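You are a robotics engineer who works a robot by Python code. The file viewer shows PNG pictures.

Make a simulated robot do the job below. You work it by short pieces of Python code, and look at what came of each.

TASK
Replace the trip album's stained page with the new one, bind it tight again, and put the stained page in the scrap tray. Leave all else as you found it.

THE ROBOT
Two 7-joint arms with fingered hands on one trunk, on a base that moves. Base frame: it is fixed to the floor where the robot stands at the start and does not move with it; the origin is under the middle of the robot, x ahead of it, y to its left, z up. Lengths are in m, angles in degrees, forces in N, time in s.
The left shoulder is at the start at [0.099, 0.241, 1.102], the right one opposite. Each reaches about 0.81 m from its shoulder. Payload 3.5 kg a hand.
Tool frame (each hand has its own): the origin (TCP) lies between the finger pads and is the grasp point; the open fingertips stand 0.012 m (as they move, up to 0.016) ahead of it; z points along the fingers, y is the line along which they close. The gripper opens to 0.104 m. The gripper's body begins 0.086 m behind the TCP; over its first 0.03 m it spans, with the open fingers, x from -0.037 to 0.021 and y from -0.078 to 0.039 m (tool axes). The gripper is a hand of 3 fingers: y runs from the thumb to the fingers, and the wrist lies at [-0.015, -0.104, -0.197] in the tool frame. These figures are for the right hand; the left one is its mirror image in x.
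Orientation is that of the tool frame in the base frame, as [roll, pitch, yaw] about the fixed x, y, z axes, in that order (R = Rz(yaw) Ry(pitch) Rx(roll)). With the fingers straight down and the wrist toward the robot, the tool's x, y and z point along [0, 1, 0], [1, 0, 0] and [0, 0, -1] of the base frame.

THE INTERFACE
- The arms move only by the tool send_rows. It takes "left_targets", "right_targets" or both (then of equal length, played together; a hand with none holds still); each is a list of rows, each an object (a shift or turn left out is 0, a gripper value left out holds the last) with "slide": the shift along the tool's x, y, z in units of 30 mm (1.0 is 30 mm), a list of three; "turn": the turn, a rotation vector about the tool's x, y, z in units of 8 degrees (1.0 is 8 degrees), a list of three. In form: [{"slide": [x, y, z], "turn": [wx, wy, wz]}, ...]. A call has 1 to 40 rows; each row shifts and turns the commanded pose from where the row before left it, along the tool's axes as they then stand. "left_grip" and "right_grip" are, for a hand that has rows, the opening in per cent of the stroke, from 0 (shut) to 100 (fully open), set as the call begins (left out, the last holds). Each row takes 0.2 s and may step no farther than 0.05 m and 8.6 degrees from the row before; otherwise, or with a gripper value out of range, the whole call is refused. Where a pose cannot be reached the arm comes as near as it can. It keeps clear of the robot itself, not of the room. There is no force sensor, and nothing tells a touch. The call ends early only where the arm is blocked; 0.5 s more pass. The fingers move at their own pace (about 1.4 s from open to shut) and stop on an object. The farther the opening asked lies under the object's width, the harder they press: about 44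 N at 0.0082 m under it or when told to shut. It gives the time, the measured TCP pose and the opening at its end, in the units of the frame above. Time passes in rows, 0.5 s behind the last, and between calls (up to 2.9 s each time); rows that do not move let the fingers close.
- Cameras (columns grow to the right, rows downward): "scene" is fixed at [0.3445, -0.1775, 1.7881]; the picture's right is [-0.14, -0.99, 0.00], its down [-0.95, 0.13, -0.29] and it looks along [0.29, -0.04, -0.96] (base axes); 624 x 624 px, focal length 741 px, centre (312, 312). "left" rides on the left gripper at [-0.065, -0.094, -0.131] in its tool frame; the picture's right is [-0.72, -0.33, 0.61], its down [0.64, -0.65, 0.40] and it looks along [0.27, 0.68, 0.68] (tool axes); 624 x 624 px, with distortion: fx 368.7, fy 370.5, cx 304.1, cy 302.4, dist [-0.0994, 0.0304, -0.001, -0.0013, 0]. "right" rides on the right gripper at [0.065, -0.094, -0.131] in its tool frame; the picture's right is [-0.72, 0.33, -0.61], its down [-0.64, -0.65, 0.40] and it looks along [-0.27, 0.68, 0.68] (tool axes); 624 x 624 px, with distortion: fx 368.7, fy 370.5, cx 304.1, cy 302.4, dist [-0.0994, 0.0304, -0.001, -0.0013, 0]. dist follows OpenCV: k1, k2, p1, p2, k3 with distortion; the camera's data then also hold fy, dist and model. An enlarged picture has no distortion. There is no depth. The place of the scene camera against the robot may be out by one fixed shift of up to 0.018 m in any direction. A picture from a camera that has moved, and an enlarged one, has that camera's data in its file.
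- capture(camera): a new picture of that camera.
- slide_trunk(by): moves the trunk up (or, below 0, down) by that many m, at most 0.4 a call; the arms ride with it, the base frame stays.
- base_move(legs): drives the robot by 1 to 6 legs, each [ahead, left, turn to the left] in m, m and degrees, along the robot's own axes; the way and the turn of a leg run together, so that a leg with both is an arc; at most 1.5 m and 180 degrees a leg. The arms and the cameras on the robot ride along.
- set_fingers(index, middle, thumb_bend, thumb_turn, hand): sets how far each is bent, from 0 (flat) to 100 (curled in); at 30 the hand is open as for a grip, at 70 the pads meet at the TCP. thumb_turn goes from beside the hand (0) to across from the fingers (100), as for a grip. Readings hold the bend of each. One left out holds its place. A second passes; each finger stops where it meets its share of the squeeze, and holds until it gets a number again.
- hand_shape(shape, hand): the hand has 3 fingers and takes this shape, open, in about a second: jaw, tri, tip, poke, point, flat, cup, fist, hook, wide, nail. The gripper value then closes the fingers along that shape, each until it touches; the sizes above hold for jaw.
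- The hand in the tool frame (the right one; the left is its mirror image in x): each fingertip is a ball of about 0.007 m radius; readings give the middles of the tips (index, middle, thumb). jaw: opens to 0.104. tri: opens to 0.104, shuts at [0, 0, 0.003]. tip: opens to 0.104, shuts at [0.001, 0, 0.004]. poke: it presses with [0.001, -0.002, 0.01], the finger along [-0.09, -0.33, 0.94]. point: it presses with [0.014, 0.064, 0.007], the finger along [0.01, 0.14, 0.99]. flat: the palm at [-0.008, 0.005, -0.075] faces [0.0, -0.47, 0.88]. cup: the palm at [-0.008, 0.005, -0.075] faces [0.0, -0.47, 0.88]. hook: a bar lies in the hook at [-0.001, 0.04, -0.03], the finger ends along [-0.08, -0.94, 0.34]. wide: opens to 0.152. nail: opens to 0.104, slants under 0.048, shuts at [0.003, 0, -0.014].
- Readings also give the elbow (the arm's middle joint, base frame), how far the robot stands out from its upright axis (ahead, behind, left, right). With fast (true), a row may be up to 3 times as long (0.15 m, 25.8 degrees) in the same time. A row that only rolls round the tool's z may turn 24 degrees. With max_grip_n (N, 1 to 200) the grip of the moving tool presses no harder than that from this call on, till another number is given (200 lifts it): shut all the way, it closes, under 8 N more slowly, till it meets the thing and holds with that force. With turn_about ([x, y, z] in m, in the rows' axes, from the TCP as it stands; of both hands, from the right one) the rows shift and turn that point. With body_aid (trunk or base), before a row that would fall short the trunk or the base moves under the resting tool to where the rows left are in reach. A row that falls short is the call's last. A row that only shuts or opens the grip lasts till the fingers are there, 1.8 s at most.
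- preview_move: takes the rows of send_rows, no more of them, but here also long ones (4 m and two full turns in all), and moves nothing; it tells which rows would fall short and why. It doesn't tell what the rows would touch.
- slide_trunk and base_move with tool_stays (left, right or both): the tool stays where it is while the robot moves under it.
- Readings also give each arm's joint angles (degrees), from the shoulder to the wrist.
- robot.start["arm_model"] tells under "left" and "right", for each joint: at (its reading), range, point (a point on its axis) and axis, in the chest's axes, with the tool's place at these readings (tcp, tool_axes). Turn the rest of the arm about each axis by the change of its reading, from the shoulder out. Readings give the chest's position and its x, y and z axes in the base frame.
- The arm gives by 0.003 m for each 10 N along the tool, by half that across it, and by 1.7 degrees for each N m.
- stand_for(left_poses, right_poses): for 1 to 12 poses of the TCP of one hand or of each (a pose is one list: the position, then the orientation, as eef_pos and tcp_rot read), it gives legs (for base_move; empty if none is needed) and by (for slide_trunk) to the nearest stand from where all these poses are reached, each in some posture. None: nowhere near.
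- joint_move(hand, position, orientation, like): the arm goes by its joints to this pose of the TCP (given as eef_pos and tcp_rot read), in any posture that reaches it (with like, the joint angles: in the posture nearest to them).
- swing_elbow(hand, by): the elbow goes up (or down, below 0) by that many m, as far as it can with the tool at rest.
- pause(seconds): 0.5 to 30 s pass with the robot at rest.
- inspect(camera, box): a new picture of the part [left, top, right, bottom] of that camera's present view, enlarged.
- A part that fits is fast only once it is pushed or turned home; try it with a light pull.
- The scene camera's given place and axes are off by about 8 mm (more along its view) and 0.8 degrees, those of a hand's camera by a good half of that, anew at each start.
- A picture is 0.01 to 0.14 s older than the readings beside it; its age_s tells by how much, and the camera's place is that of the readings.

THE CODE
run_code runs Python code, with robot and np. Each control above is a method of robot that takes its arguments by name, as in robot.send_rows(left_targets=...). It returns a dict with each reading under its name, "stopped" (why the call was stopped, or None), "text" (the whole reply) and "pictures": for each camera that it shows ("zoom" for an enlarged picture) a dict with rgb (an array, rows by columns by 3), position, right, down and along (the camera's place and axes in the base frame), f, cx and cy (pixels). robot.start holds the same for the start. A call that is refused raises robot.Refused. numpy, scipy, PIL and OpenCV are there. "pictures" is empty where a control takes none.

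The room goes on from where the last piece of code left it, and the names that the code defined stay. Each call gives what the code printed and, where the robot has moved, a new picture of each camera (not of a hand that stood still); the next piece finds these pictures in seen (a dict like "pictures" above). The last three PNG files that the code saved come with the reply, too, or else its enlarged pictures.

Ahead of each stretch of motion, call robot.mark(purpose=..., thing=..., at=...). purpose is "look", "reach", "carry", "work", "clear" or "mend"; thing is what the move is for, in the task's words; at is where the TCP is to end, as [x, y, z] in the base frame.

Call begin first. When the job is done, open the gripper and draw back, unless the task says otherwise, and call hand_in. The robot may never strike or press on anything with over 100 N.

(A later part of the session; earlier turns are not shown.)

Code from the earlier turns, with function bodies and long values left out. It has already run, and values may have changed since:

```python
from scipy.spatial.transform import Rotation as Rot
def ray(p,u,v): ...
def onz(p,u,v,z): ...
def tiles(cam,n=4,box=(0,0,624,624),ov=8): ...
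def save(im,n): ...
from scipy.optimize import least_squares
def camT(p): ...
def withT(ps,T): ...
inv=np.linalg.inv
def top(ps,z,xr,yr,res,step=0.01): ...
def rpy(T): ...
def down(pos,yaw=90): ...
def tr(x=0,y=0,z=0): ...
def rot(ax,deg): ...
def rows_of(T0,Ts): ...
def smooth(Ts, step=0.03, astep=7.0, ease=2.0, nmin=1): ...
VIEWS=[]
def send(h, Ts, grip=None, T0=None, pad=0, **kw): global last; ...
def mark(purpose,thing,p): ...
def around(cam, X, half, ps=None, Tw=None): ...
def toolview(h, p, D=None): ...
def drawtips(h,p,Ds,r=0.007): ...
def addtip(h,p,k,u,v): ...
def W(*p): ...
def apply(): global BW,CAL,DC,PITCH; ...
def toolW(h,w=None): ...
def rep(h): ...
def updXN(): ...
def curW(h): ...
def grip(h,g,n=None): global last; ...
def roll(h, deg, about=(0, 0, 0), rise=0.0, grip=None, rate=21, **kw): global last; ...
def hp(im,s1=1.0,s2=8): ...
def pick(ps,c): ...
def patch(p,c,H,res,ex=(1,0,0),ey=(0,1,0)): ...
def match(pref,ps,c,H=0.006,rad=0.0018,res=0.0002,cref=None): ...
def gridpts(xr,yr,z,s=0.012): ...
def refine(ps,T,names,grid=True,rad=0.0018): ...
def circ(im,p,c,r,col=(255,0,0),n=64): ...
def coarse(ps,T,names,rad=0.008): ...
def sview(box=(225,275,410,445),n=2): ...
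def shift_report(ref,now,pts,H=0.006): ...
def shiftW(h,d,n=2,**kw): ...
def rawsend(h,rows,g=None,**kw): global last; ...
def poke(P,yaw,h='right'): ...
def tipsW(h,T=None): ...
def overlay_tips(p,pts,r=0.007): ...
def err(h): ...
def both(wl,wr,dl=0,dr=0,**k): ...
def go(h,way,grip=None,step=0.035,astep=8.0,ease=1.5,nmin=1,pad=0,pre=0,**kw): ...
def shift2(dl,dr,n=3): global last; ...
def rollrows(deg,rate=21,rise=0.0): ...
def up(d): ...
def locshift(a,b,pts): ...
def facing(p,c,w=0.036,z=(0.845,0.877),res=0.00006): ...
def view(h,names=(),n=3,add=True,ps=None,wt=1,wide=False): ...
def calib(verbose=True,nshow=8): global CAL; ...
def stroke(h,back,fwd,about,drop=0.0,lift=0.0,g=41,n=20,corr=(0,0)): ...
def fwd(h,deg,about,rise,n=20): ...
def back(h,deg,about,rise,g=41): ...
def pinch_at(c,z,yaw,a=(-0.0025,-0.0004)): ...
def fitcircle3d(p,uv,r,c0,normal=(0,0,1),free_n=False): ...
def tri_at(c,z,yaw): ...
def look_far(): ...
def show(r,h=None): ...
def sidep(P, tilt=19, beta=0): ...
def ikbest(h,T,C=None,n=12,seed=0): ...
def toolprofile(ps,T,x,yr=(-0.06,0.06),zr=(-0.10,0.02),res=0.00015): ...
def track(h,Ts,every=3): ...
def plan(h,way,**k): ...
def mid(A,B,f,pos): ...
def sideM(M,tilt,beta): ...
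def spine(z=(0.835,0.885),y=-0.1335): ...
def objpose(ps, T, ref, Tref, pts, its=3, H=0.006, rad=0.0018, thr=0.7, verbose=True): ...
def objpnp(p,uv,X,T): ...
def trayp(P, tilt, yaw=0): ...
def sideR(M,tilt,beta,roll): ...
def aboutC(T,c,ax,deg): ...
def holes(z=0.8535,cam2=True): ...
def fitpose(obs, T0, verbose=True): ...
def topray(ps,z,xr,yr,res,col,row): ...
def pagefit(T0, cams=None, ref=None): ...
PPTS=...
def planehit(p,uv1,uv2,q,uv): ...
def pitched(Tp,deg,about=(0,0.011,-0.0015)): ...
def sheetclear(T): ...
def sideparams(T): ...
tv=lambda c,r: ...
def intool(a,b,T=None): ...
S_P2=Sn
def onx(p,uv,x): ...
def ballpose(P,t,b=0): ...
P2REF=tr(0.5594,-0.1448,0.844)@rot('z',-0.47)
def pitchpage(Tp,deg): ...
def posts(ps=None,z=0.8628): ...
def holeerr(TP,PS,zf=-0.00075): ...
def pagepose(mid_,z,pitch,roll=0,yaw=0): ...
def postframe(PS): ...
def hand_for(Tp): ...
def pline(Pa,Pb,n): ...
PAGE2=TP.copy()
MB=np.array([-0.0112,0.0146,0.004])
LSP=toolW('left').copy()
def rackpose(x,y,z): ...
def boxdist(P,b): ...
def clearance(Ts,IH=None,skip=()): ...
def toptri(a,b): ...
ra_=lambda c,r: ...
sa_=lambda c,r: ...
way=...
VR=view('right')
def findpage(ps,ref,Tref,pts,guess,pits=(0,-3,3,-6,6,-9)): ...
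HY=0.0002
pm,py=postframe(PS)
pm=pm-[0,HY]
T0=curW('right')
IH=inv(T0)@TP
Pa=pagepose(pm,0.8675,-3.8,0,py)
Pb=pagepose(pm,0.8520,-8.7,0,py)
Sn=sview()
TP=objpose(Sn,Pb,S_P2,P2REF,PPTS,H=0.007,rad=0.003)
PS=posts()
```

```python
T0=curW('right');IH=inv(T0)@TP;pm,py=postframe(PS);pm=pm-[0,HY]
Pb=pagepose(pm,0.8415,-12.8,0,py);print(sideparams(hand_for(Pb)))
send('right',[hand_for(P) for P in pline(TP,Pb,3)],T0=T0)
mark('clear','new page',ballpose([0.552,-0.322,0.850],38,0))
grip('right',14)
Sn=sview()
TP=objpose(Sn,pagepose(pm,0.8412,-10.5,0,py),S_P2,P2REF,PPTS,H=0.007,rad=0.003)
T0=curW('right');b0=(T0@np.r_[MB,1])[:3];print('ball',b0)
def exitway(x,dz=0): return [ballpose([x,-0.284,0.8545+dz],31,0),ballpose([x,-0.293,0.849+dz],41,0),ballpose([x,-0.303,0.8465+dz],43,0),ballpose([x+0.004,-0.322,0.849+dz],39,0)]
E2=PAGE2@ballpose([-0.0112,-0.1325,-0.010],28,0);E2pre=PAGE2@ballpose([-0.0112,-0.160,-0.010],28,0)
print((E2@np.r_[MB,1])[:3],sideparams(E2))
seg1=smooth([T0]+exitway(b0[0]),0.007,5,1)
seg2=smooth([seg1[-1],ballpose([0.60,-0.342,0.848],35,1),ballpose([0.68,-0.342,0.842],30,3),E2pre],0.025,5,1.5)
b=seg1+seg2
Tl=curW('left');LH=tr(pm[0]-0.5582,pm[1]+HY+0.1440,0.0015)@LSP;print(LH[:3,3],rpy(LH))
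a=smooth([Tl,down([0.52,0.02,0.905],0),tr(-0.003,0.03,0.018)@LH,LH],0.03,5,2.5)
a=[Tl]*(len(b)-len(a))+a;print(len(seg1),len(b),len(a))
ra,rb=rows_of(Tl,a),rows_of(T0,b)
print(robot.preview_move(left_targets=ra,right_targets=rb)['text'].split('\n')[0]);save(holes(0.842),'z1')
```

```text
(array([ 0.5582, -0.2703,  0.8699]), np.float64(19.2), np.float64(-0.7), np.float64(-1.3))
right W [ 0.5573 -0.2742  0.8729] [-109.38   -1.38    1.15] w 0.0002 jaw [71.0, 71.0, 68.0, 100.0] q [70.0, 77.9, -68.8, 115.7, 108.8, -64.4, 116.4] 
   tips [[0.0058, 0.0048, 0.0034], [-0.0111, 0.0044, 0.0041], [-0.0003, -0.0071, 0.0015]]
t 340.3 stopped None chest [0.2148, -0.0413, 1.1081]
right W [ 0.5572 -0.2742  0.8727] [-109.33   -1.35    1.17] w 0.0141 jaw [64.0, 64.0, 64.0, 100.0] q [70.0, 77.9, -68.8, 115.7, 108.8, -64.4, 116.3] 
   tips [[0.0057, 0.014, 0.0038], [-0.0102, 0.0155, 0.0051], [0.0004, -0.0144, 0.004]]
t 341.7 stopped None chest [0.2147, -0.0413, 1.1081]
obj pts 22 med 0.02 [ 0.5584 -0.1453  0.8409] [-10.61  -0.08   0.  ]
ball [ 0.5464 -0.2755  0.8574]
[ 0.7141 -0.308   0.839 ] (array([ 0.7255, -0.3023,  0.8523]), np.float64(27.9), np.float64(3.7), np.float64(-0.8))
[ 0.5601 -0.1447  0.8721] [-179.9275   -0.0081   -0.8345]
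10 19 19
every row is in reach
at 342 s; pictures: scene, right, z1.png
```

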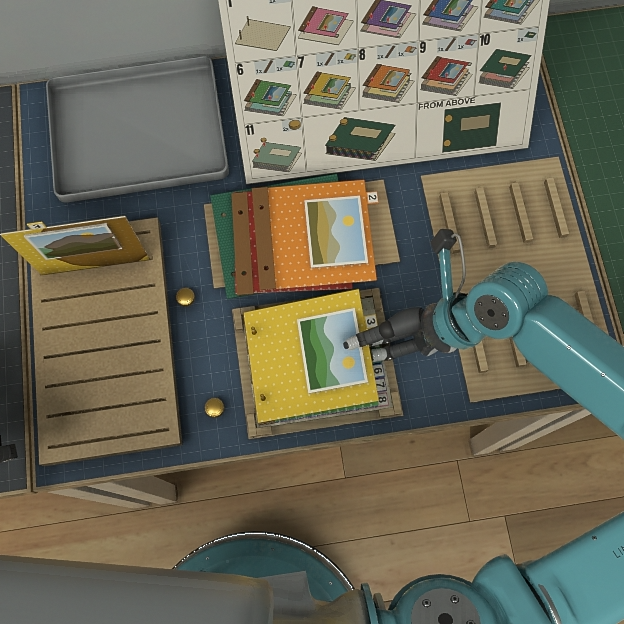

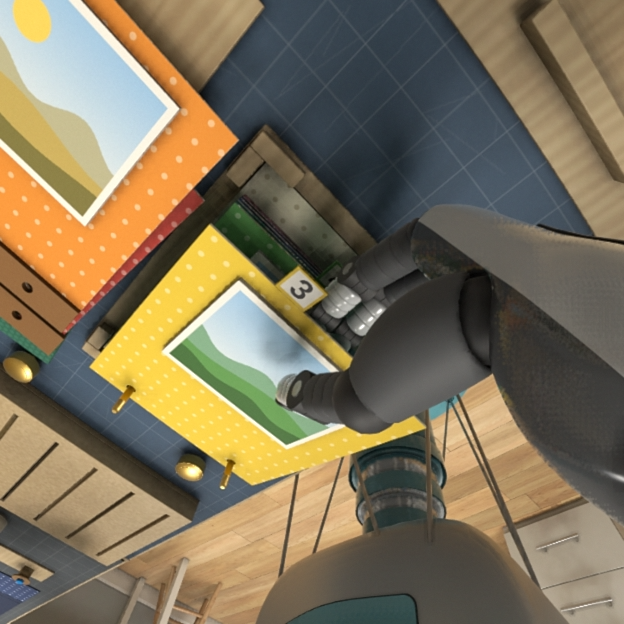

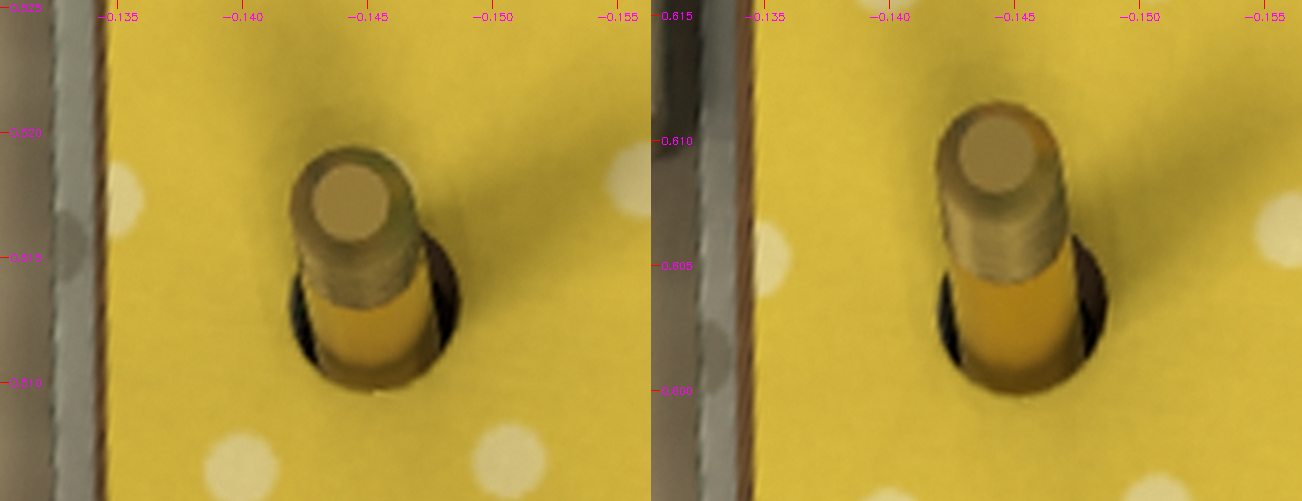

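```python
mark('carry','spacer',tr(0,0,-0.036)@LH)
last=robot.send_rows(left_targets=ra,right_targets=rb);show(last)
VR=view('right');VL=view('left')
l=around('left',[0.520,-0.145,0.868],90,VL);save(l['rgb'],'z1')
r_=around('right',[0.600,-0.145,0.870],45,VR);save(r_['rgb'],'z2')
s=around('scene',[0.505,-0.145,0.875],28);save(s['rgb'],'z3')
```

```text
left W [ 0.5604 -0.1461  0.8698] [-179.94    0.14   -0.32] w 0.015 nail [73.0, 100.0, 50.0, 100.0] q [105.7, 10.5, -102.6, 97.4, 94.5, -40.9, -4.7] 
   tips [[-0.0029, 0.014, -0.0131], [0.0088, -0.0037, -0.0571], [-0.0014, -0.0174, -0.0143]]
right W [ 0.7233 -0.3311  0.8534] [-117.86   -0.69   -3.17] w 0.0138 jaw [64.0, 64.0, 65.0, 100.0] q [81.7, 51.2, -69.3, 68.5, 100.5, -81.1, 105.2] 
   tips [[0.0057, 0.014, 0.0038], [-0.0102, 0.0155, 0.0051], [0.0004, -0.0144, 0.004]]
t 346.1 stopped None chest [0.213, -0.0402, 1.1092]
right pts 0 17 med 0.43 max 1.26 mrad vs guess: deg [0.05 0.33 0.18] mm [ 1.3  0.9 -1.2]
tool by camera [ 0.7241 -0.331   0.8521] [-118.16   -0.46   -3.2 ]
left pts 0 45 med 0.53 max 2.52 mrad vs guess: deg [-0.01  0.1   0.05] mm [ 0.5  0.  -0. ]
tool by camera [ 0.5607 -0.1459  0.8696] [-179.85    0.17   -0.39]
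at 346 s; pictures: scene, right, left, z1.png, z2.png, z3.png
```

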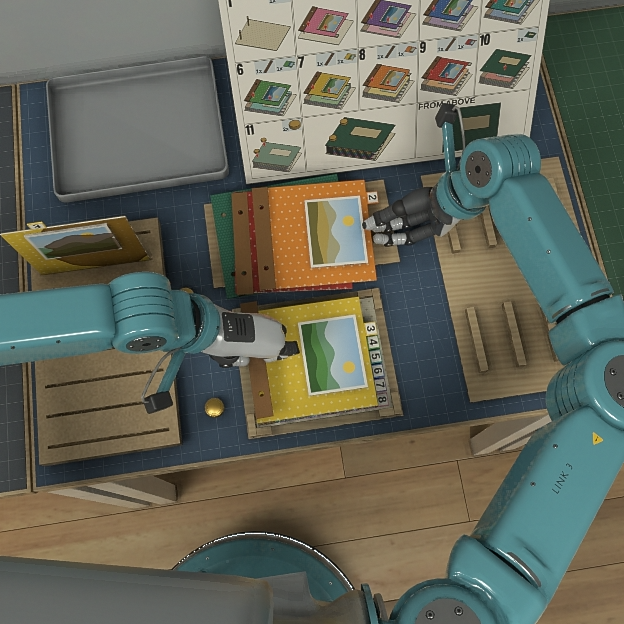

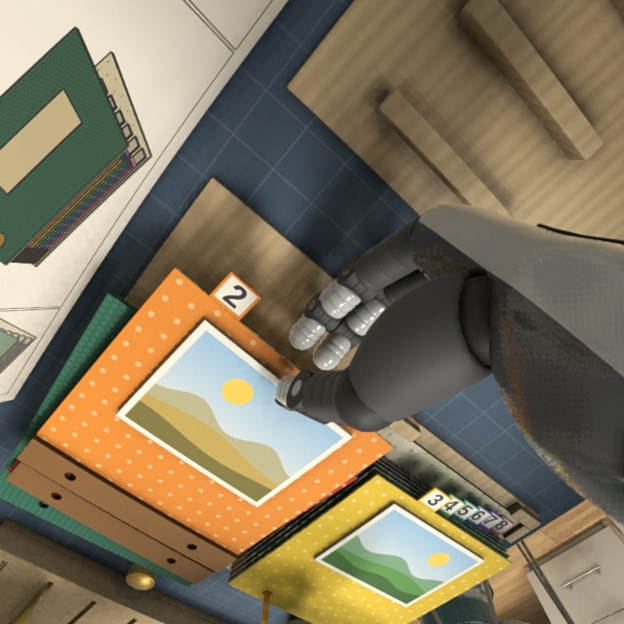

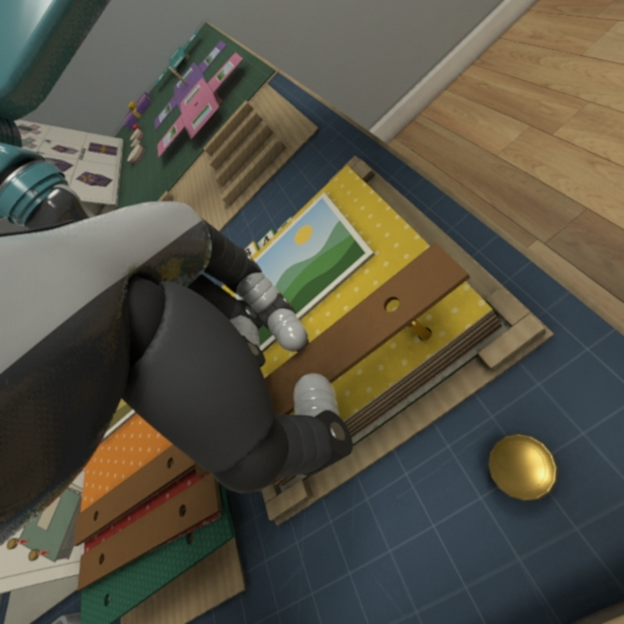

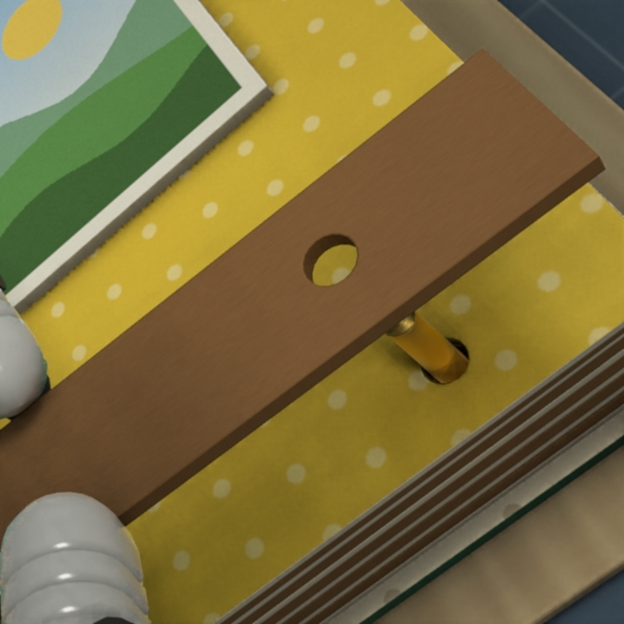

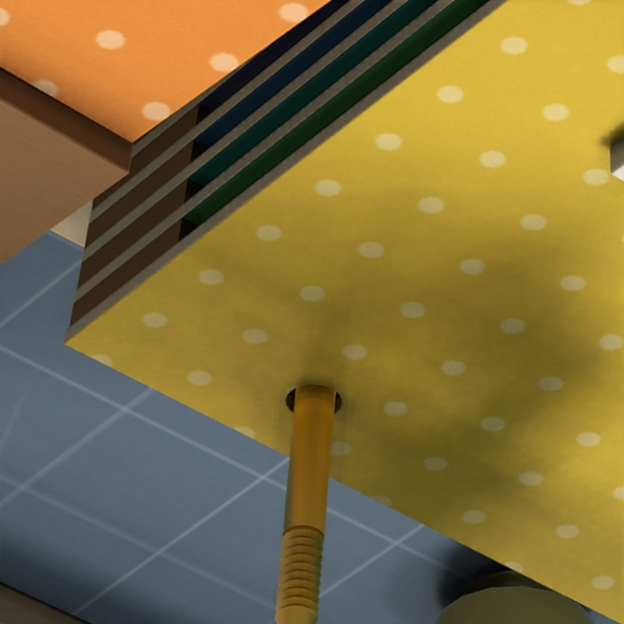

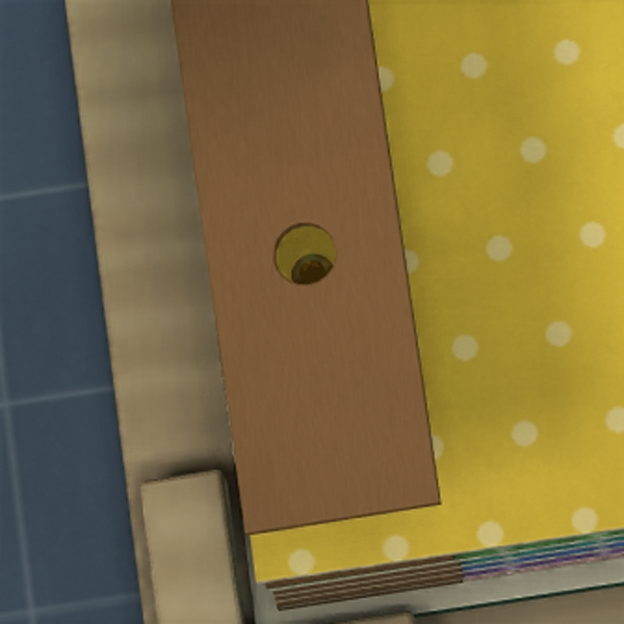

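```python
def fitpl(pts,lines,T0):
    def TT(v):
        T=np.eye(4);T[:3,:3]=Rot.from_rotvec(v[:3]).as_matrix()@T0[:3,:3];T[:3,3]=T0[:3,3]+v[3:];return T
    def f(v):
        T=TT(v);r=[]
        for o,d,X in pts:
            P=(T@np.r_[X,1])[:3]-o;r+=list((P-d*(P@d))*1e3)
        for o,d,X in lines:
            n=np.cross(d,T[:3,0]);n/=np.linalg.norm(n);r.append(((T@np.r_[X,1])[:3]-o)@n*1e3)
        return np.array(r)
    s_=least_squares(f,np.zeros(6),x_scale=[.01]*3+[.001]*3);T=TT(s_.x);print('fit',T[:3,3].round(4),rpy(T).round(2),'max res',np.abs(s_.fun).max().round(2));return T
NL,NR,NH=[-.075,.011,0],[-.075,-.011,0],[-.0451,0,0]
pts=[(*ray(l,331,260),NH),(*ray(l,482,49),NR),(*ray(l,604,159),NL),(*ray(s,305.5,254),NH),(*ray(s,246,533),NL),(*ray(s,440,504),NR)]
lines=[(*ray(s,172,0),NL),(*ray(s,368,0),NR),(*ray(l,50,393),NR),(*ray(l,111,511),NL)]
SPT=fitpl(pts,lines,tr(0.558,-0.145,0.876))
PS=np.array([[0.5133,-0.1450],[0.6034,-0.1450]])
print([(SPT@np.r_[x,0,0,1])[:3].round(4) for x in (-.0451,.0451)], onz(s,312,272,0.8628))
save(np.zeros((8,8,3),np.uint8),'z1')
```

```text
fit [ 0.5581 -0.1449  0.8764] [ 0.81 -3.74  0.14] max res 0.51
[array([ 0.5131, -0.145 ,  0.8734]), array([ 0.6031, -0.1448,  0.8793])] [ 0.5132 -0.1451  0.8628]
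at 346 s; pictures: z1.png
```

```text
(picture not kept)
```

```python
Tl=toolW('left');IS=inv(Tl)@SPT;pm,py=postframe(PS)
Sa=pagepose(pm,0.8700,0.8,-1.8,py);Sb=pagepose(pm,0.8620,0.8,-0.8,py);Sc=pagepose(pm,0.8432,0.8,-0.5,py)
seq=[Sa,pagepose(pm,0.8655,0.8,-1.0,py),Sb]+pline(Sb,Sc,3)
send('left',[P@inv(IS) for P in seq],T0=Tl)
VL=view('left')
l=around('left',[0.530,-0.145,0.845],100,VL);save(l['rgb'],'z1')
r_=around('right',[0.600,-0.145,0.850],45,VR);save(r_['rgb'],'z2')
```

```text
left W [ 0.5592 -0.1449  0.836 ] [-179.92    3.18   -0.81] w 0.0148 nail [73.0, 100.0, 50.0, 100.0] q [100.4, 9.9, -102.9, 93.5, 96.3, -40.7, -9.9] 
   tips [[-0.0024, 0.0152, -0.0124], [0.0088, -0.0037, -0.0571], [-0.0014, -0.0174, -0.0143]]
t 347.7 stopped None chest [0.213, -0.0402, 1.1092]
left pts 0 41 med 0.55 max 2.82 mrad vs guess: deg [ 0.03  0.09 -0.02] mm [ 1.3 -0.6  0.8]
tool by camera [ 0.5602 -0.1454  0.8367] [-179.89    3.27   -0.85]
at 348 s; pictures: scene, left, z1.png, z2.png
```

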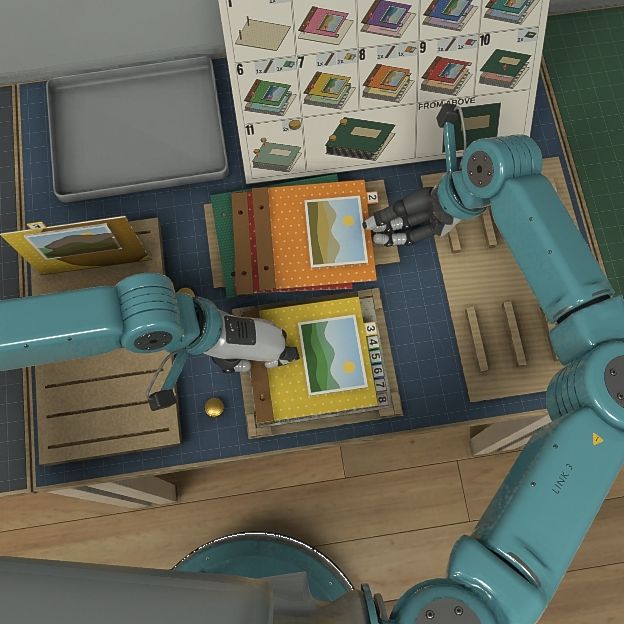

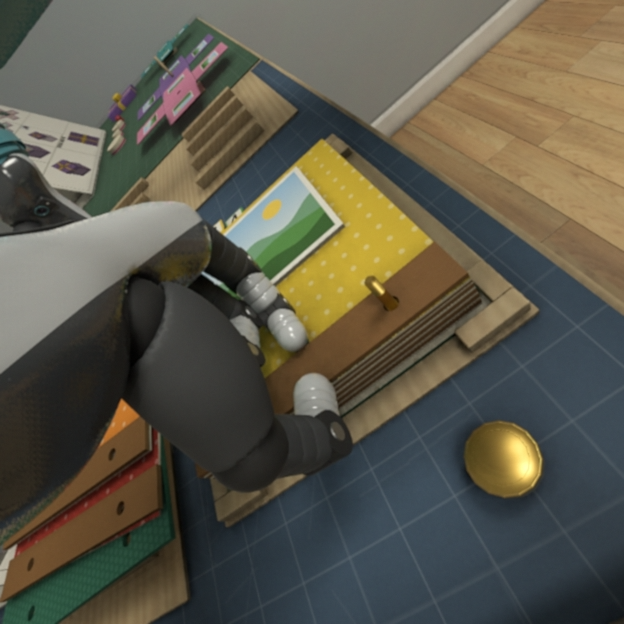

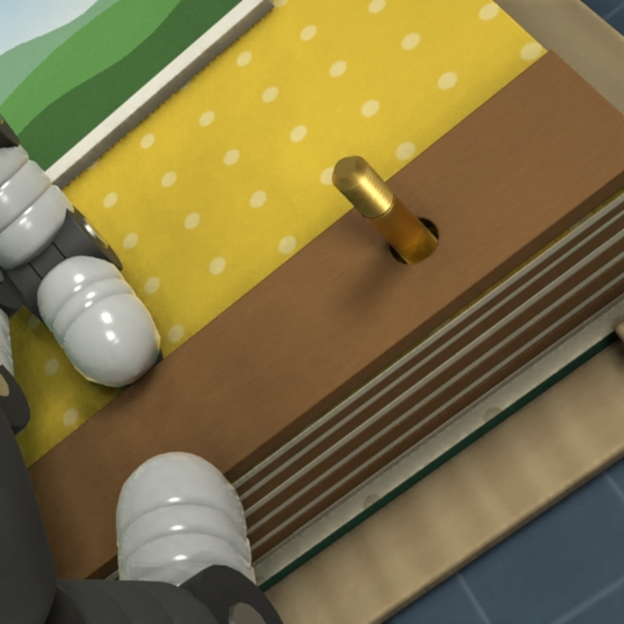

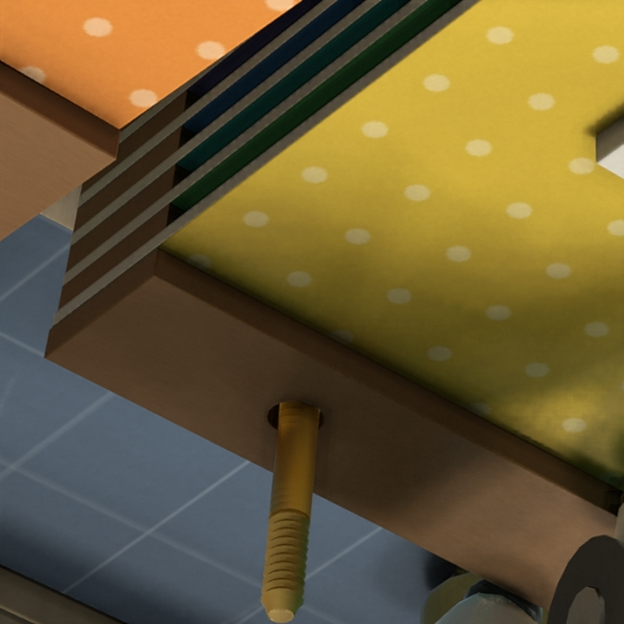

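```python
VR=view('right')
P2r=objpose(VR,PAGE2,S_P2,P2REF,PPTS,H=0.007,rad=0.003);P2s=objpose(sview((190,160,420,330),2),PAGE2,S_P2,P2REF,PPTS,H=0.007,rad=0.003)
mark('clear','spacer',[0.60,-0.02,0.90])
grip('left',36,12)
Tl=curW('left');Tr=toolW('right')
LWAIT=down([0.60,-0.02,0.90],0)
a=smooth([Tl,tr(0,0,0.02)@Tl,mid(Tl,LWAIT,0.3,[0.565,-0.12,0.885]),LWAIT],0.025,5,1.5)
E2=P2r@ballpose([-0.0112,-0.1325,-0.010],28,0);E2b=P2r@ballpose([-0.0112,-0.1320,-0.0055],22,0);E2c=P2r@ballpose([-0.0112,-0.1300,-0.0005],15,0)
b=smooth([Tr,E2],0.009,4,1)+smooth([E2,E2b,E2c],0.005,3.5,1)
n=max(len(a),len(b));print(len(a),len(b));a+=[a[-1]]*(n-len(a));b+=[b[-1]]*(n-len(b))
mark('reach','orange page',E2c)
last=robot.send_rows(left_targets=rows_of(Tl,a),right_targets=rows_of(Tr,b));show(last)
Sn=sview((190,160,420,330),2)
TP=findpage(Sn,S_P2,P2REF,PPTS,pitched(PAGE2,-4,(0,-0.03,0)),(0,))
print('tips in page frame',[(inv(TP)@np.r_[t,1])[:3].round(4) for t in tipsW('right',curW('right'))])
save(top(Sn,0.849,(0.62,0.84),(-0.39,-0.10),0.00022),'z1')
```

```text
right pts 0 19 med 0.51 max 1.34 mrad vs guess: deg [-0.12  0.13 -0.09] mm [ 1.   0.1 -0.5]
tool by camera [ 0.724  -0.3313  0.8524] [-117.64   -0.51   -3.18]
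obj pts 19 med 0.06 [ 0.7329 -0.1763  0.8494] [ 0.06 -0.51 -3.43]
obj pts 22 med 0.02 [ 0.733  -0.1764  0.8494] [ 0.13 -0.67 -3.39]
left W [ 0.5594 -0.1449  0.8363] [-179.91    3.14   -0.8 ] w 0.038 nail [66.0, 94.0, 45.0, 100.0] q [100.4, 9.9, -102.9, 93.5, 96.2, -40.7, -9.9] 
   tips [[-0.0015, 0.026, -0.0133], [0.009, -0.005, -0.0486], [-0.0008, -0.0274, -0.0151]]
t 349.0 stopped None chest [0.213, -0.0402, 1.1092]
9 9
left W [ 0.5998 -0.0182  0.8997] [-179.74    0.3     0.25] w 0.0385 nail [66.0, 93.0, 45.0, 100.0] q [107.5, 32.4, -98.8, 104.5, 106.4, -48.4, -23.3] 
   tips [[-0.0015, 0.026, -0.0133], [0.009, -0.005, -0.0486], [-0.0008, -0.0274, -0.0151]]
right W [ 0.7249 -0.308   0.8631] [-105.2    -0.83   -3.69] w 0.0138 jaw [64.0, 64.0, 65.0, 100.0] q [78.0, 51.1, -65.8, 66.3, 111.3, -78.2, 100.3] 
   tips [[0.0057, 0.014, 0.0038], [-0.0102, 0.0155, 0.0051], [0.0004, -0.0144, 0.004]]
t 351.3 stopped None chest [0.2151, -0.0396, 1.1056]
obj pts 22 med 0.02 [ 0.7331 -0.1764  0.8472] [-4.14 -0.63 -3.49]
tips in page frame [array([ 0.0058, -0.1316, -0.0081]), array([-0.0101, -0.1305, -0.0099]), array([ 0.0004, -0.1259,  0.0197])]
at 351 s; pictures: scene, right, left, z1.png
```

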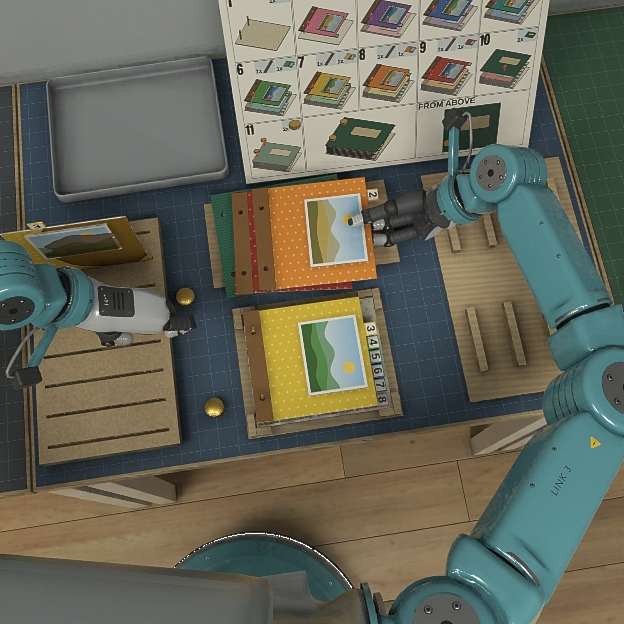

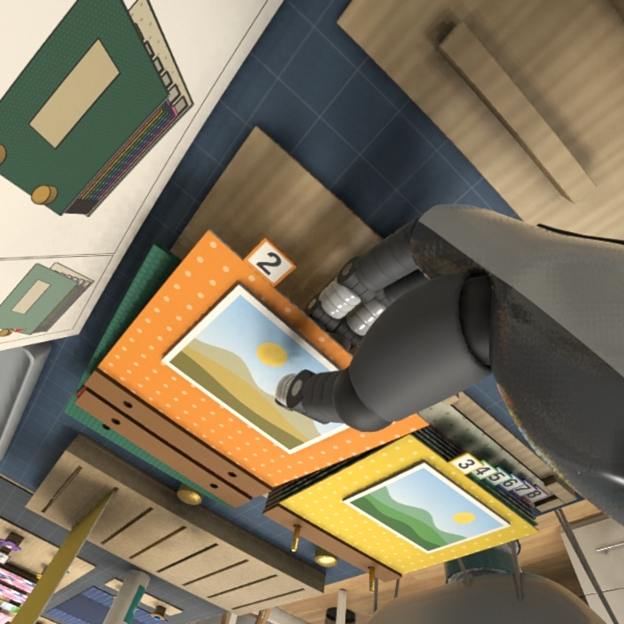

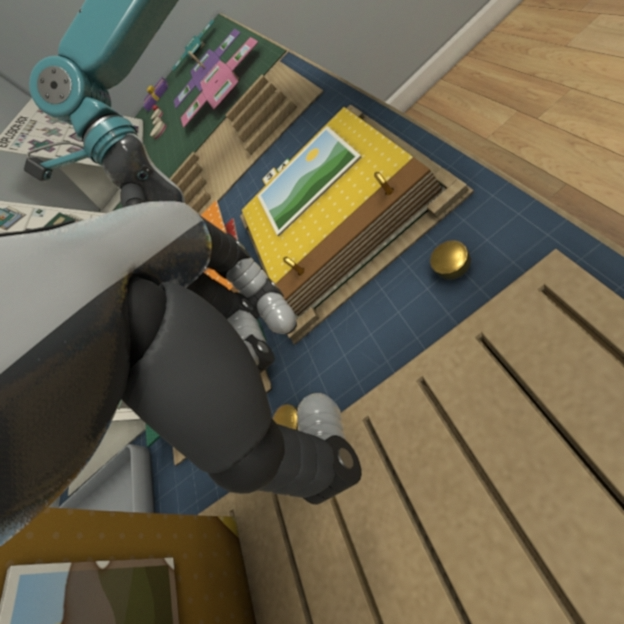

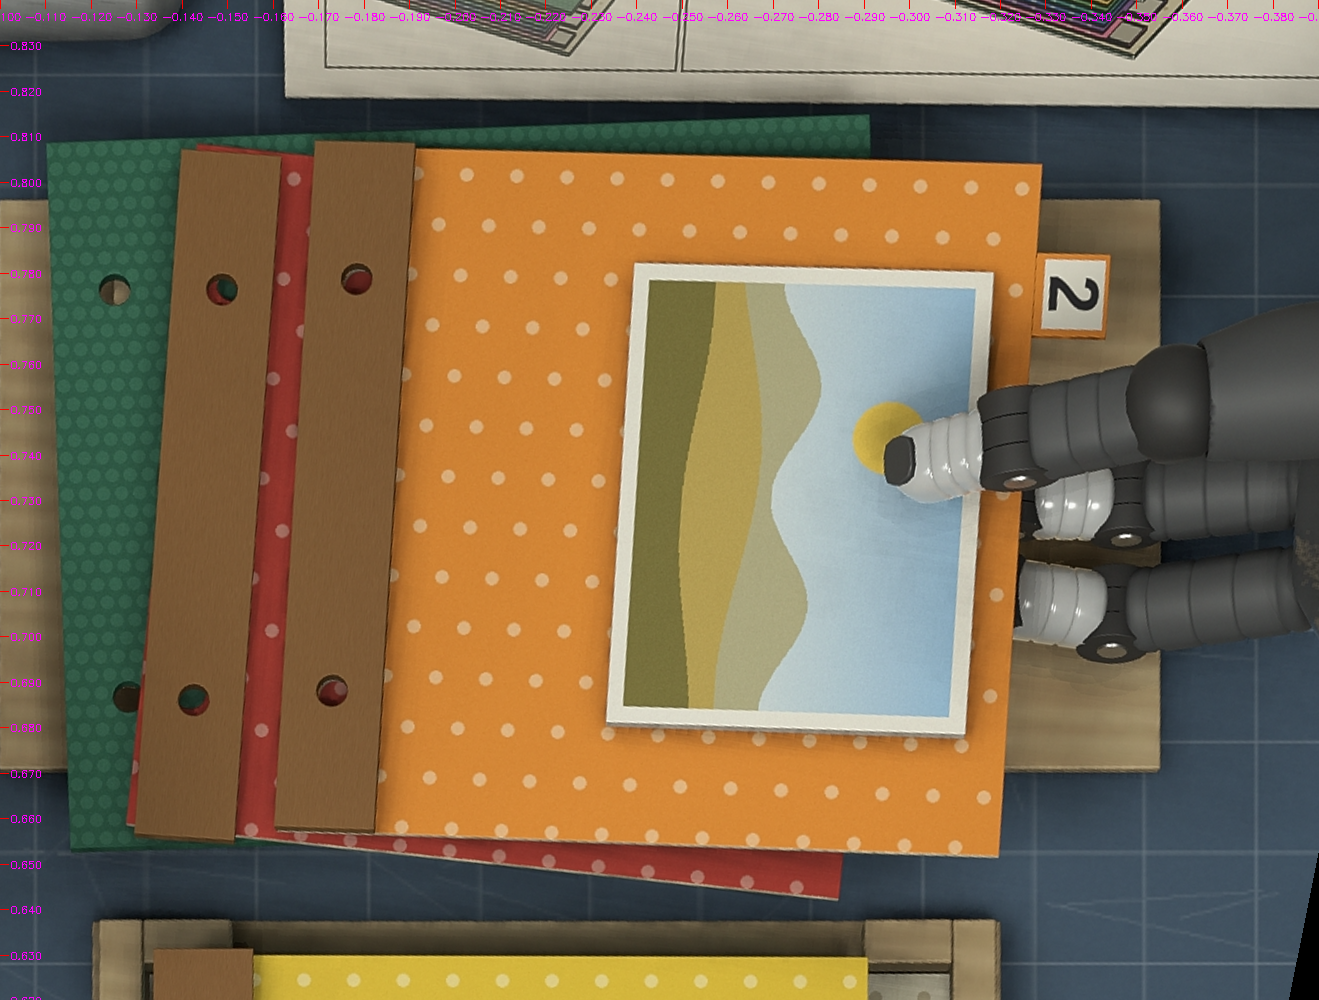

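```python
PS=posts();print(PS);VL=view('left')
grip('right',0,36)
Sn=sview((190,160,420,330),2)
TP=findpage(Sn,S_P2,P2REF,PPTS,pitched(PAGE2,-6,(0,-0.02,0)),(0,2,-2))
T0=curW('right');IH=inv(T0)@TP;print('rel tilt',sideparams(inv(TP)@T0))
pm,py=postframe(PS);HY=0.0003
way=[hand_for(p) for p in (pagepose([0.733,-0.1768],0.866,-1.5,0,-3.4),pagepose([0.715,-0.177],0.884,0.5,0,-3),pagepose([0.62,-0.174],0.892,1,0,-1.2),pagepose([0.566,-0.155],0.890,1,0,-0.3),pagepose(pm-[0,HY],0.884,0.5,0,py))]
for T in way: print(sideparams(T))
Ts=plan('right',way,step=0.018,astep=3,ease=2.5)
mark('carry','orange page',sideM([0.5584,-0.2713,0.875],19,0))
go('right',way,step=0.018,astep=3,ease=2.5)
Sn=sview()
TP=findpage(Sn,S_P2,P2REF,PPTS,curW('right')@IH)
TPl=objpose(withT(tiles('left',2,(230,90,460,300)),camT(VL[0])),TP,S_P2,P2REF,PPTS,H=0.007,rad=0.003)
print('tips in page frame',[(inv(TP)@np.r_[t,1])[:3].round(4) for t in tipsW('right',curW('right'))])
save(holes(TP[2,3]+0.0029),'z1')
```

```text
[[ 0.5131 -0.1451]
 [ 0.6033 -0.1451]]
left pts 0 59 med 0.39 max 1.31 mrad vs guess: deg [ 0.01 -0.03  0.08] mm [ 1.  -0.5  1.4]
tool by camera [ 0.6009 -0.0188  0.9012] [-179.74    0.23    0.2 ]
right W [ 0.7249 -0.3078  0.863 ] [-105.22   -0.82   -3.72] w 0.0001 jaw [70.0, 71.0, 69.0, 100.0] q [78.0, 51.1, -65.9, 66.3, 111.3, -78.2, 100.3] 
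   tips [[0.0055, 0.0052, 0.0044], [-0.0139, 0.0052, 0.0028], [-0.0015, -0.007, 0.0012]]
t 352.7 stopped None chest [0.2149, -0.0395, 1.1056]
obj pts 22 med 0.02 [ 0.7302 -0.1748  0.8479] [-6.45  0.26 -2.53]
rel tilt (array([ 0.0006, -0.1305, -0.0005]), np.float64(8.8), np.float64(1.4), np.float64(-0.9))
(array([ 0.7259, -0.3071,  0.869 ]), np.float64(10.3), np.float64(4.9), np.float64(-1.0))
(array([ 0.7088, -0.3073,  0.8824]), np.float64(8.3), np.float64(4.4), np.float64(-0.9))
(array([ 0.6179, -0.3044,  0.8893]), np.float64(7.8), np.float64(2.6), np.float64(-0.9))
(array([ 0.566 , -0.2855,  0.8873]), np.float64(7.8), np.float64(1.7), np.float64(-0.9))
(array([ 0.5589, -0.2759,  0.8824]), np.float64(8.3), np.float64(1.4), np.float64(-0.9))
15 every row is in reach
15 rows
right W [ 0.5597 -0.2786  0.8833] [-98.36  -0.85  -1.42] w 0.0001 jaw [70.0, 70.0, 69.0, 100.0] q [60.9, 80.3, -62.7, 111.6, 122.0, -60.2, 105.1] 
   tips [[0.0055, 0.0052, 0.0044], [-0.0122, 0.0058, 0.0031], [-0.0003, -0.0069, 0.0026]]
t 356.2 stopped None chest [0.2135, -0.0394, 1.107]
obj pts 22 med 0.02 [ 0.5573 -0.1459  0.8832] [-0.09 -0.96  0.33]
obj pts 18 med 0.08 [ 0.5573 -0.1453  0.8837] [-0.31 -0.93  0.31]
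tips in page frame [array([ 0.0073, -0.1292, -0.006 ]), array([-0.0104, -0.1301, -0.0063]), array([ 0.0015, -0.1291,  0.0063])]
at 356 s; pictures: scene, right, z1.png
```

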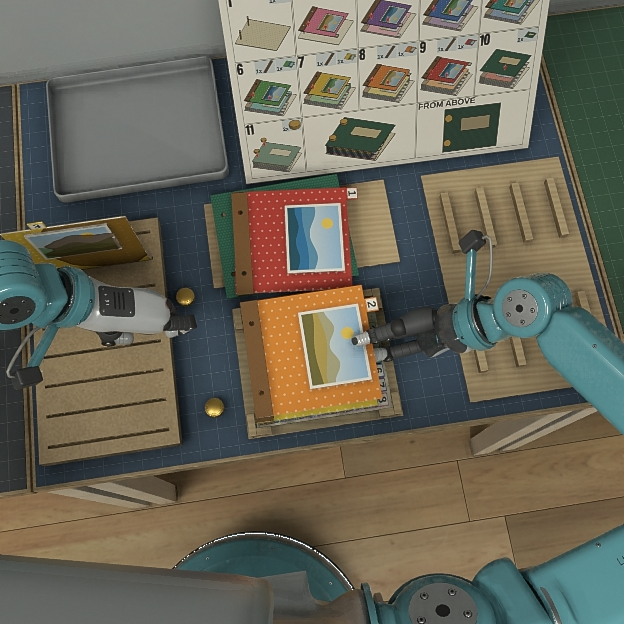

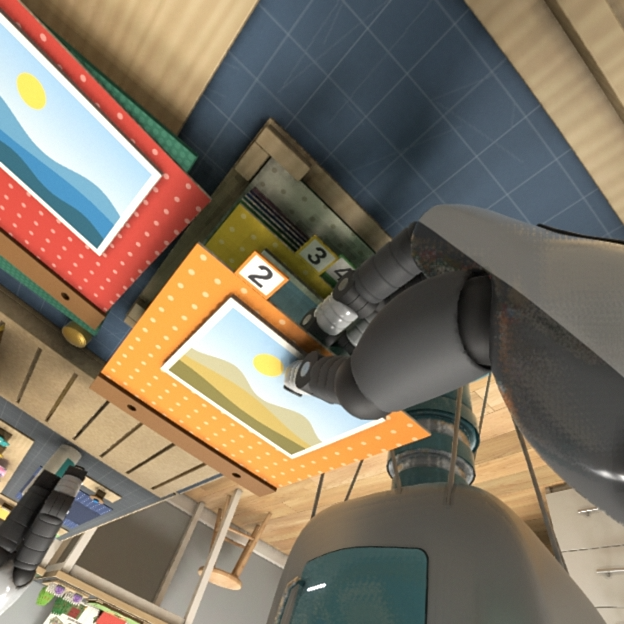

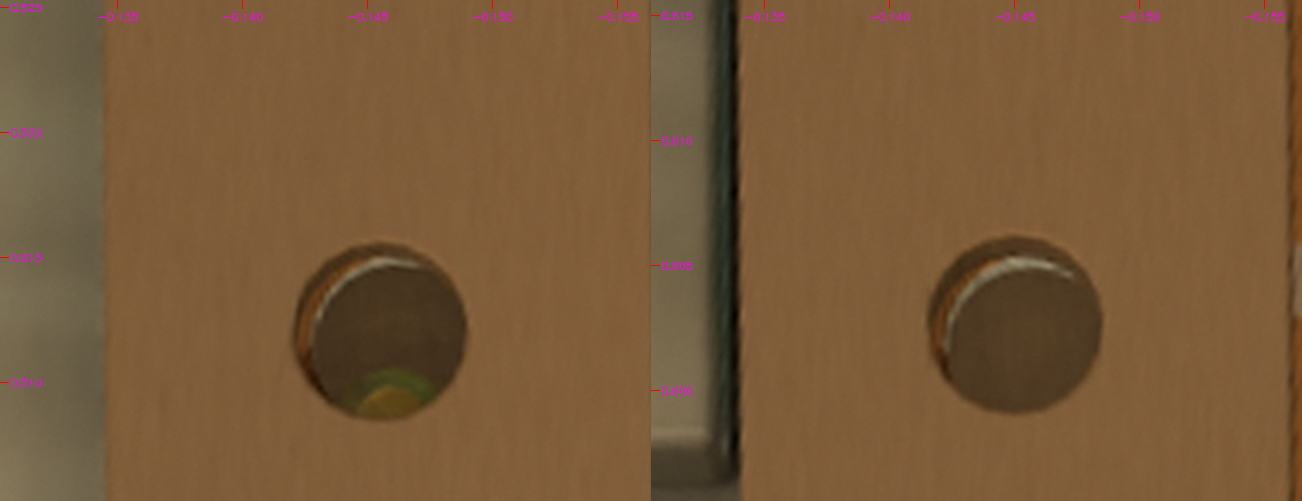

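```python
T0=curW('right');IH=inv(T0)@TP;HY=0.0005;pm,py=postframe(PS);pm=pm-[0,HY]
Pa=pagepose(pm,0.8700,-3.0,0,py);print(sideparams(hand_for(Pa)))
send('right',[hand_for(P) for P in pline(TP,Pa,3)],T0=T0)
Sn=sview();TP=objpose(Sn,Pa,S_P2,P2REF,PPTS,H=0.007,rad=0.003)
H_=holeerr(TP@tr(0,HY,0),PS);im1=holes(0.8628)
if np.abs(H_[:,:2]-PS).max()<0.002 and H_[:,2].min()>0.8645:
    T0=curW('right');IH=inv(T0)@TP
    Pa=pagepose(pm,0.8670,-4,0,py);Pb=pagepose(pm,0.8545,-8.5,0,py);print(sideparams(hand_for(Pb)))
    send('right',[hand_for(P) for P in [Pa]+pline(Pa,Pb,4)],T0=T0)
    Sn=sview();TP=objpose(Sn,Pb,S_P2,P2REF,PPTS,H=0.007,rad=0.003)
    PS=posts();print(PS);holeerr(TP@tr(0,HY,0),PS)
save(np.vstack([im1,holes(0.857)]),'z1')
l=around('left',[0.558,-0.145,0.852],80,VL);save(l['rgb'],'z2')
```

```text
(array([ 0.56  , -0.2747,  0.8761]), np.float64(11.3), np.float64(1.8), np.float64(0.0))
right W [ 0.5593 -0.278   0.8783] [-100.86    0.     -1.32] w 0.0001 jaw [70.0, 70.0, 69.0, 100.0] q [61.7, 79.4, -62.9, 112.0, 118.6, -61.4, 108.4] 
   tips [[0.0055, 0.0052, 0.0044], [-0.0122, 0.0058, 0.0031], [-0.0011, -0.0069, 0.0021]]
t 357.2 stopped None chest [0.2135, -0.0395, 1.107]
obj pts 22 med 0.02 [ 0.5588 -0.1458  0.8701] [-3.24 -1.74 -0.25]
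holes-posts mm [[0.77, -0.1], [0.5, -0.48]] z [0.8679 0.8707]
(array([ 0.5596, -0.273 ,  0.8738]), np.float64(16.1), np.float64(0.8), np.float64(1.7))
right W [ 0.5592 -0.277   0.8747] [-106.24    1.72   -1.45] w 0.0001 jaw [70.0, 70.0, 69.0, 100.0] q [64.3, 77.9, -63.0, 113.5, 112.5, -65.4, 116.1] 
   tips [[0.0055, 0.0052, 0.0044], [-0.0122, 0.0058, 0.0031], [-0.0011, -0.0069, 0.0021]]
t 358.5 stopped None chest [0.2135, -0.0394, 1.107]
obj pts 22 med 0.02 [ 0.5585 -0.1459  0.8552] [-8.14 -0.29 -0.2 ]
[[ 0.5131 -0.1451]
 [ 0.6035 -0.145 ]]
holes-posts mm [[0.41, -0.26], [-0.02, -0.67]] z [0.8542 0.8547]
at 359 s; pictures: scene, right, z1.png, z2.png
```

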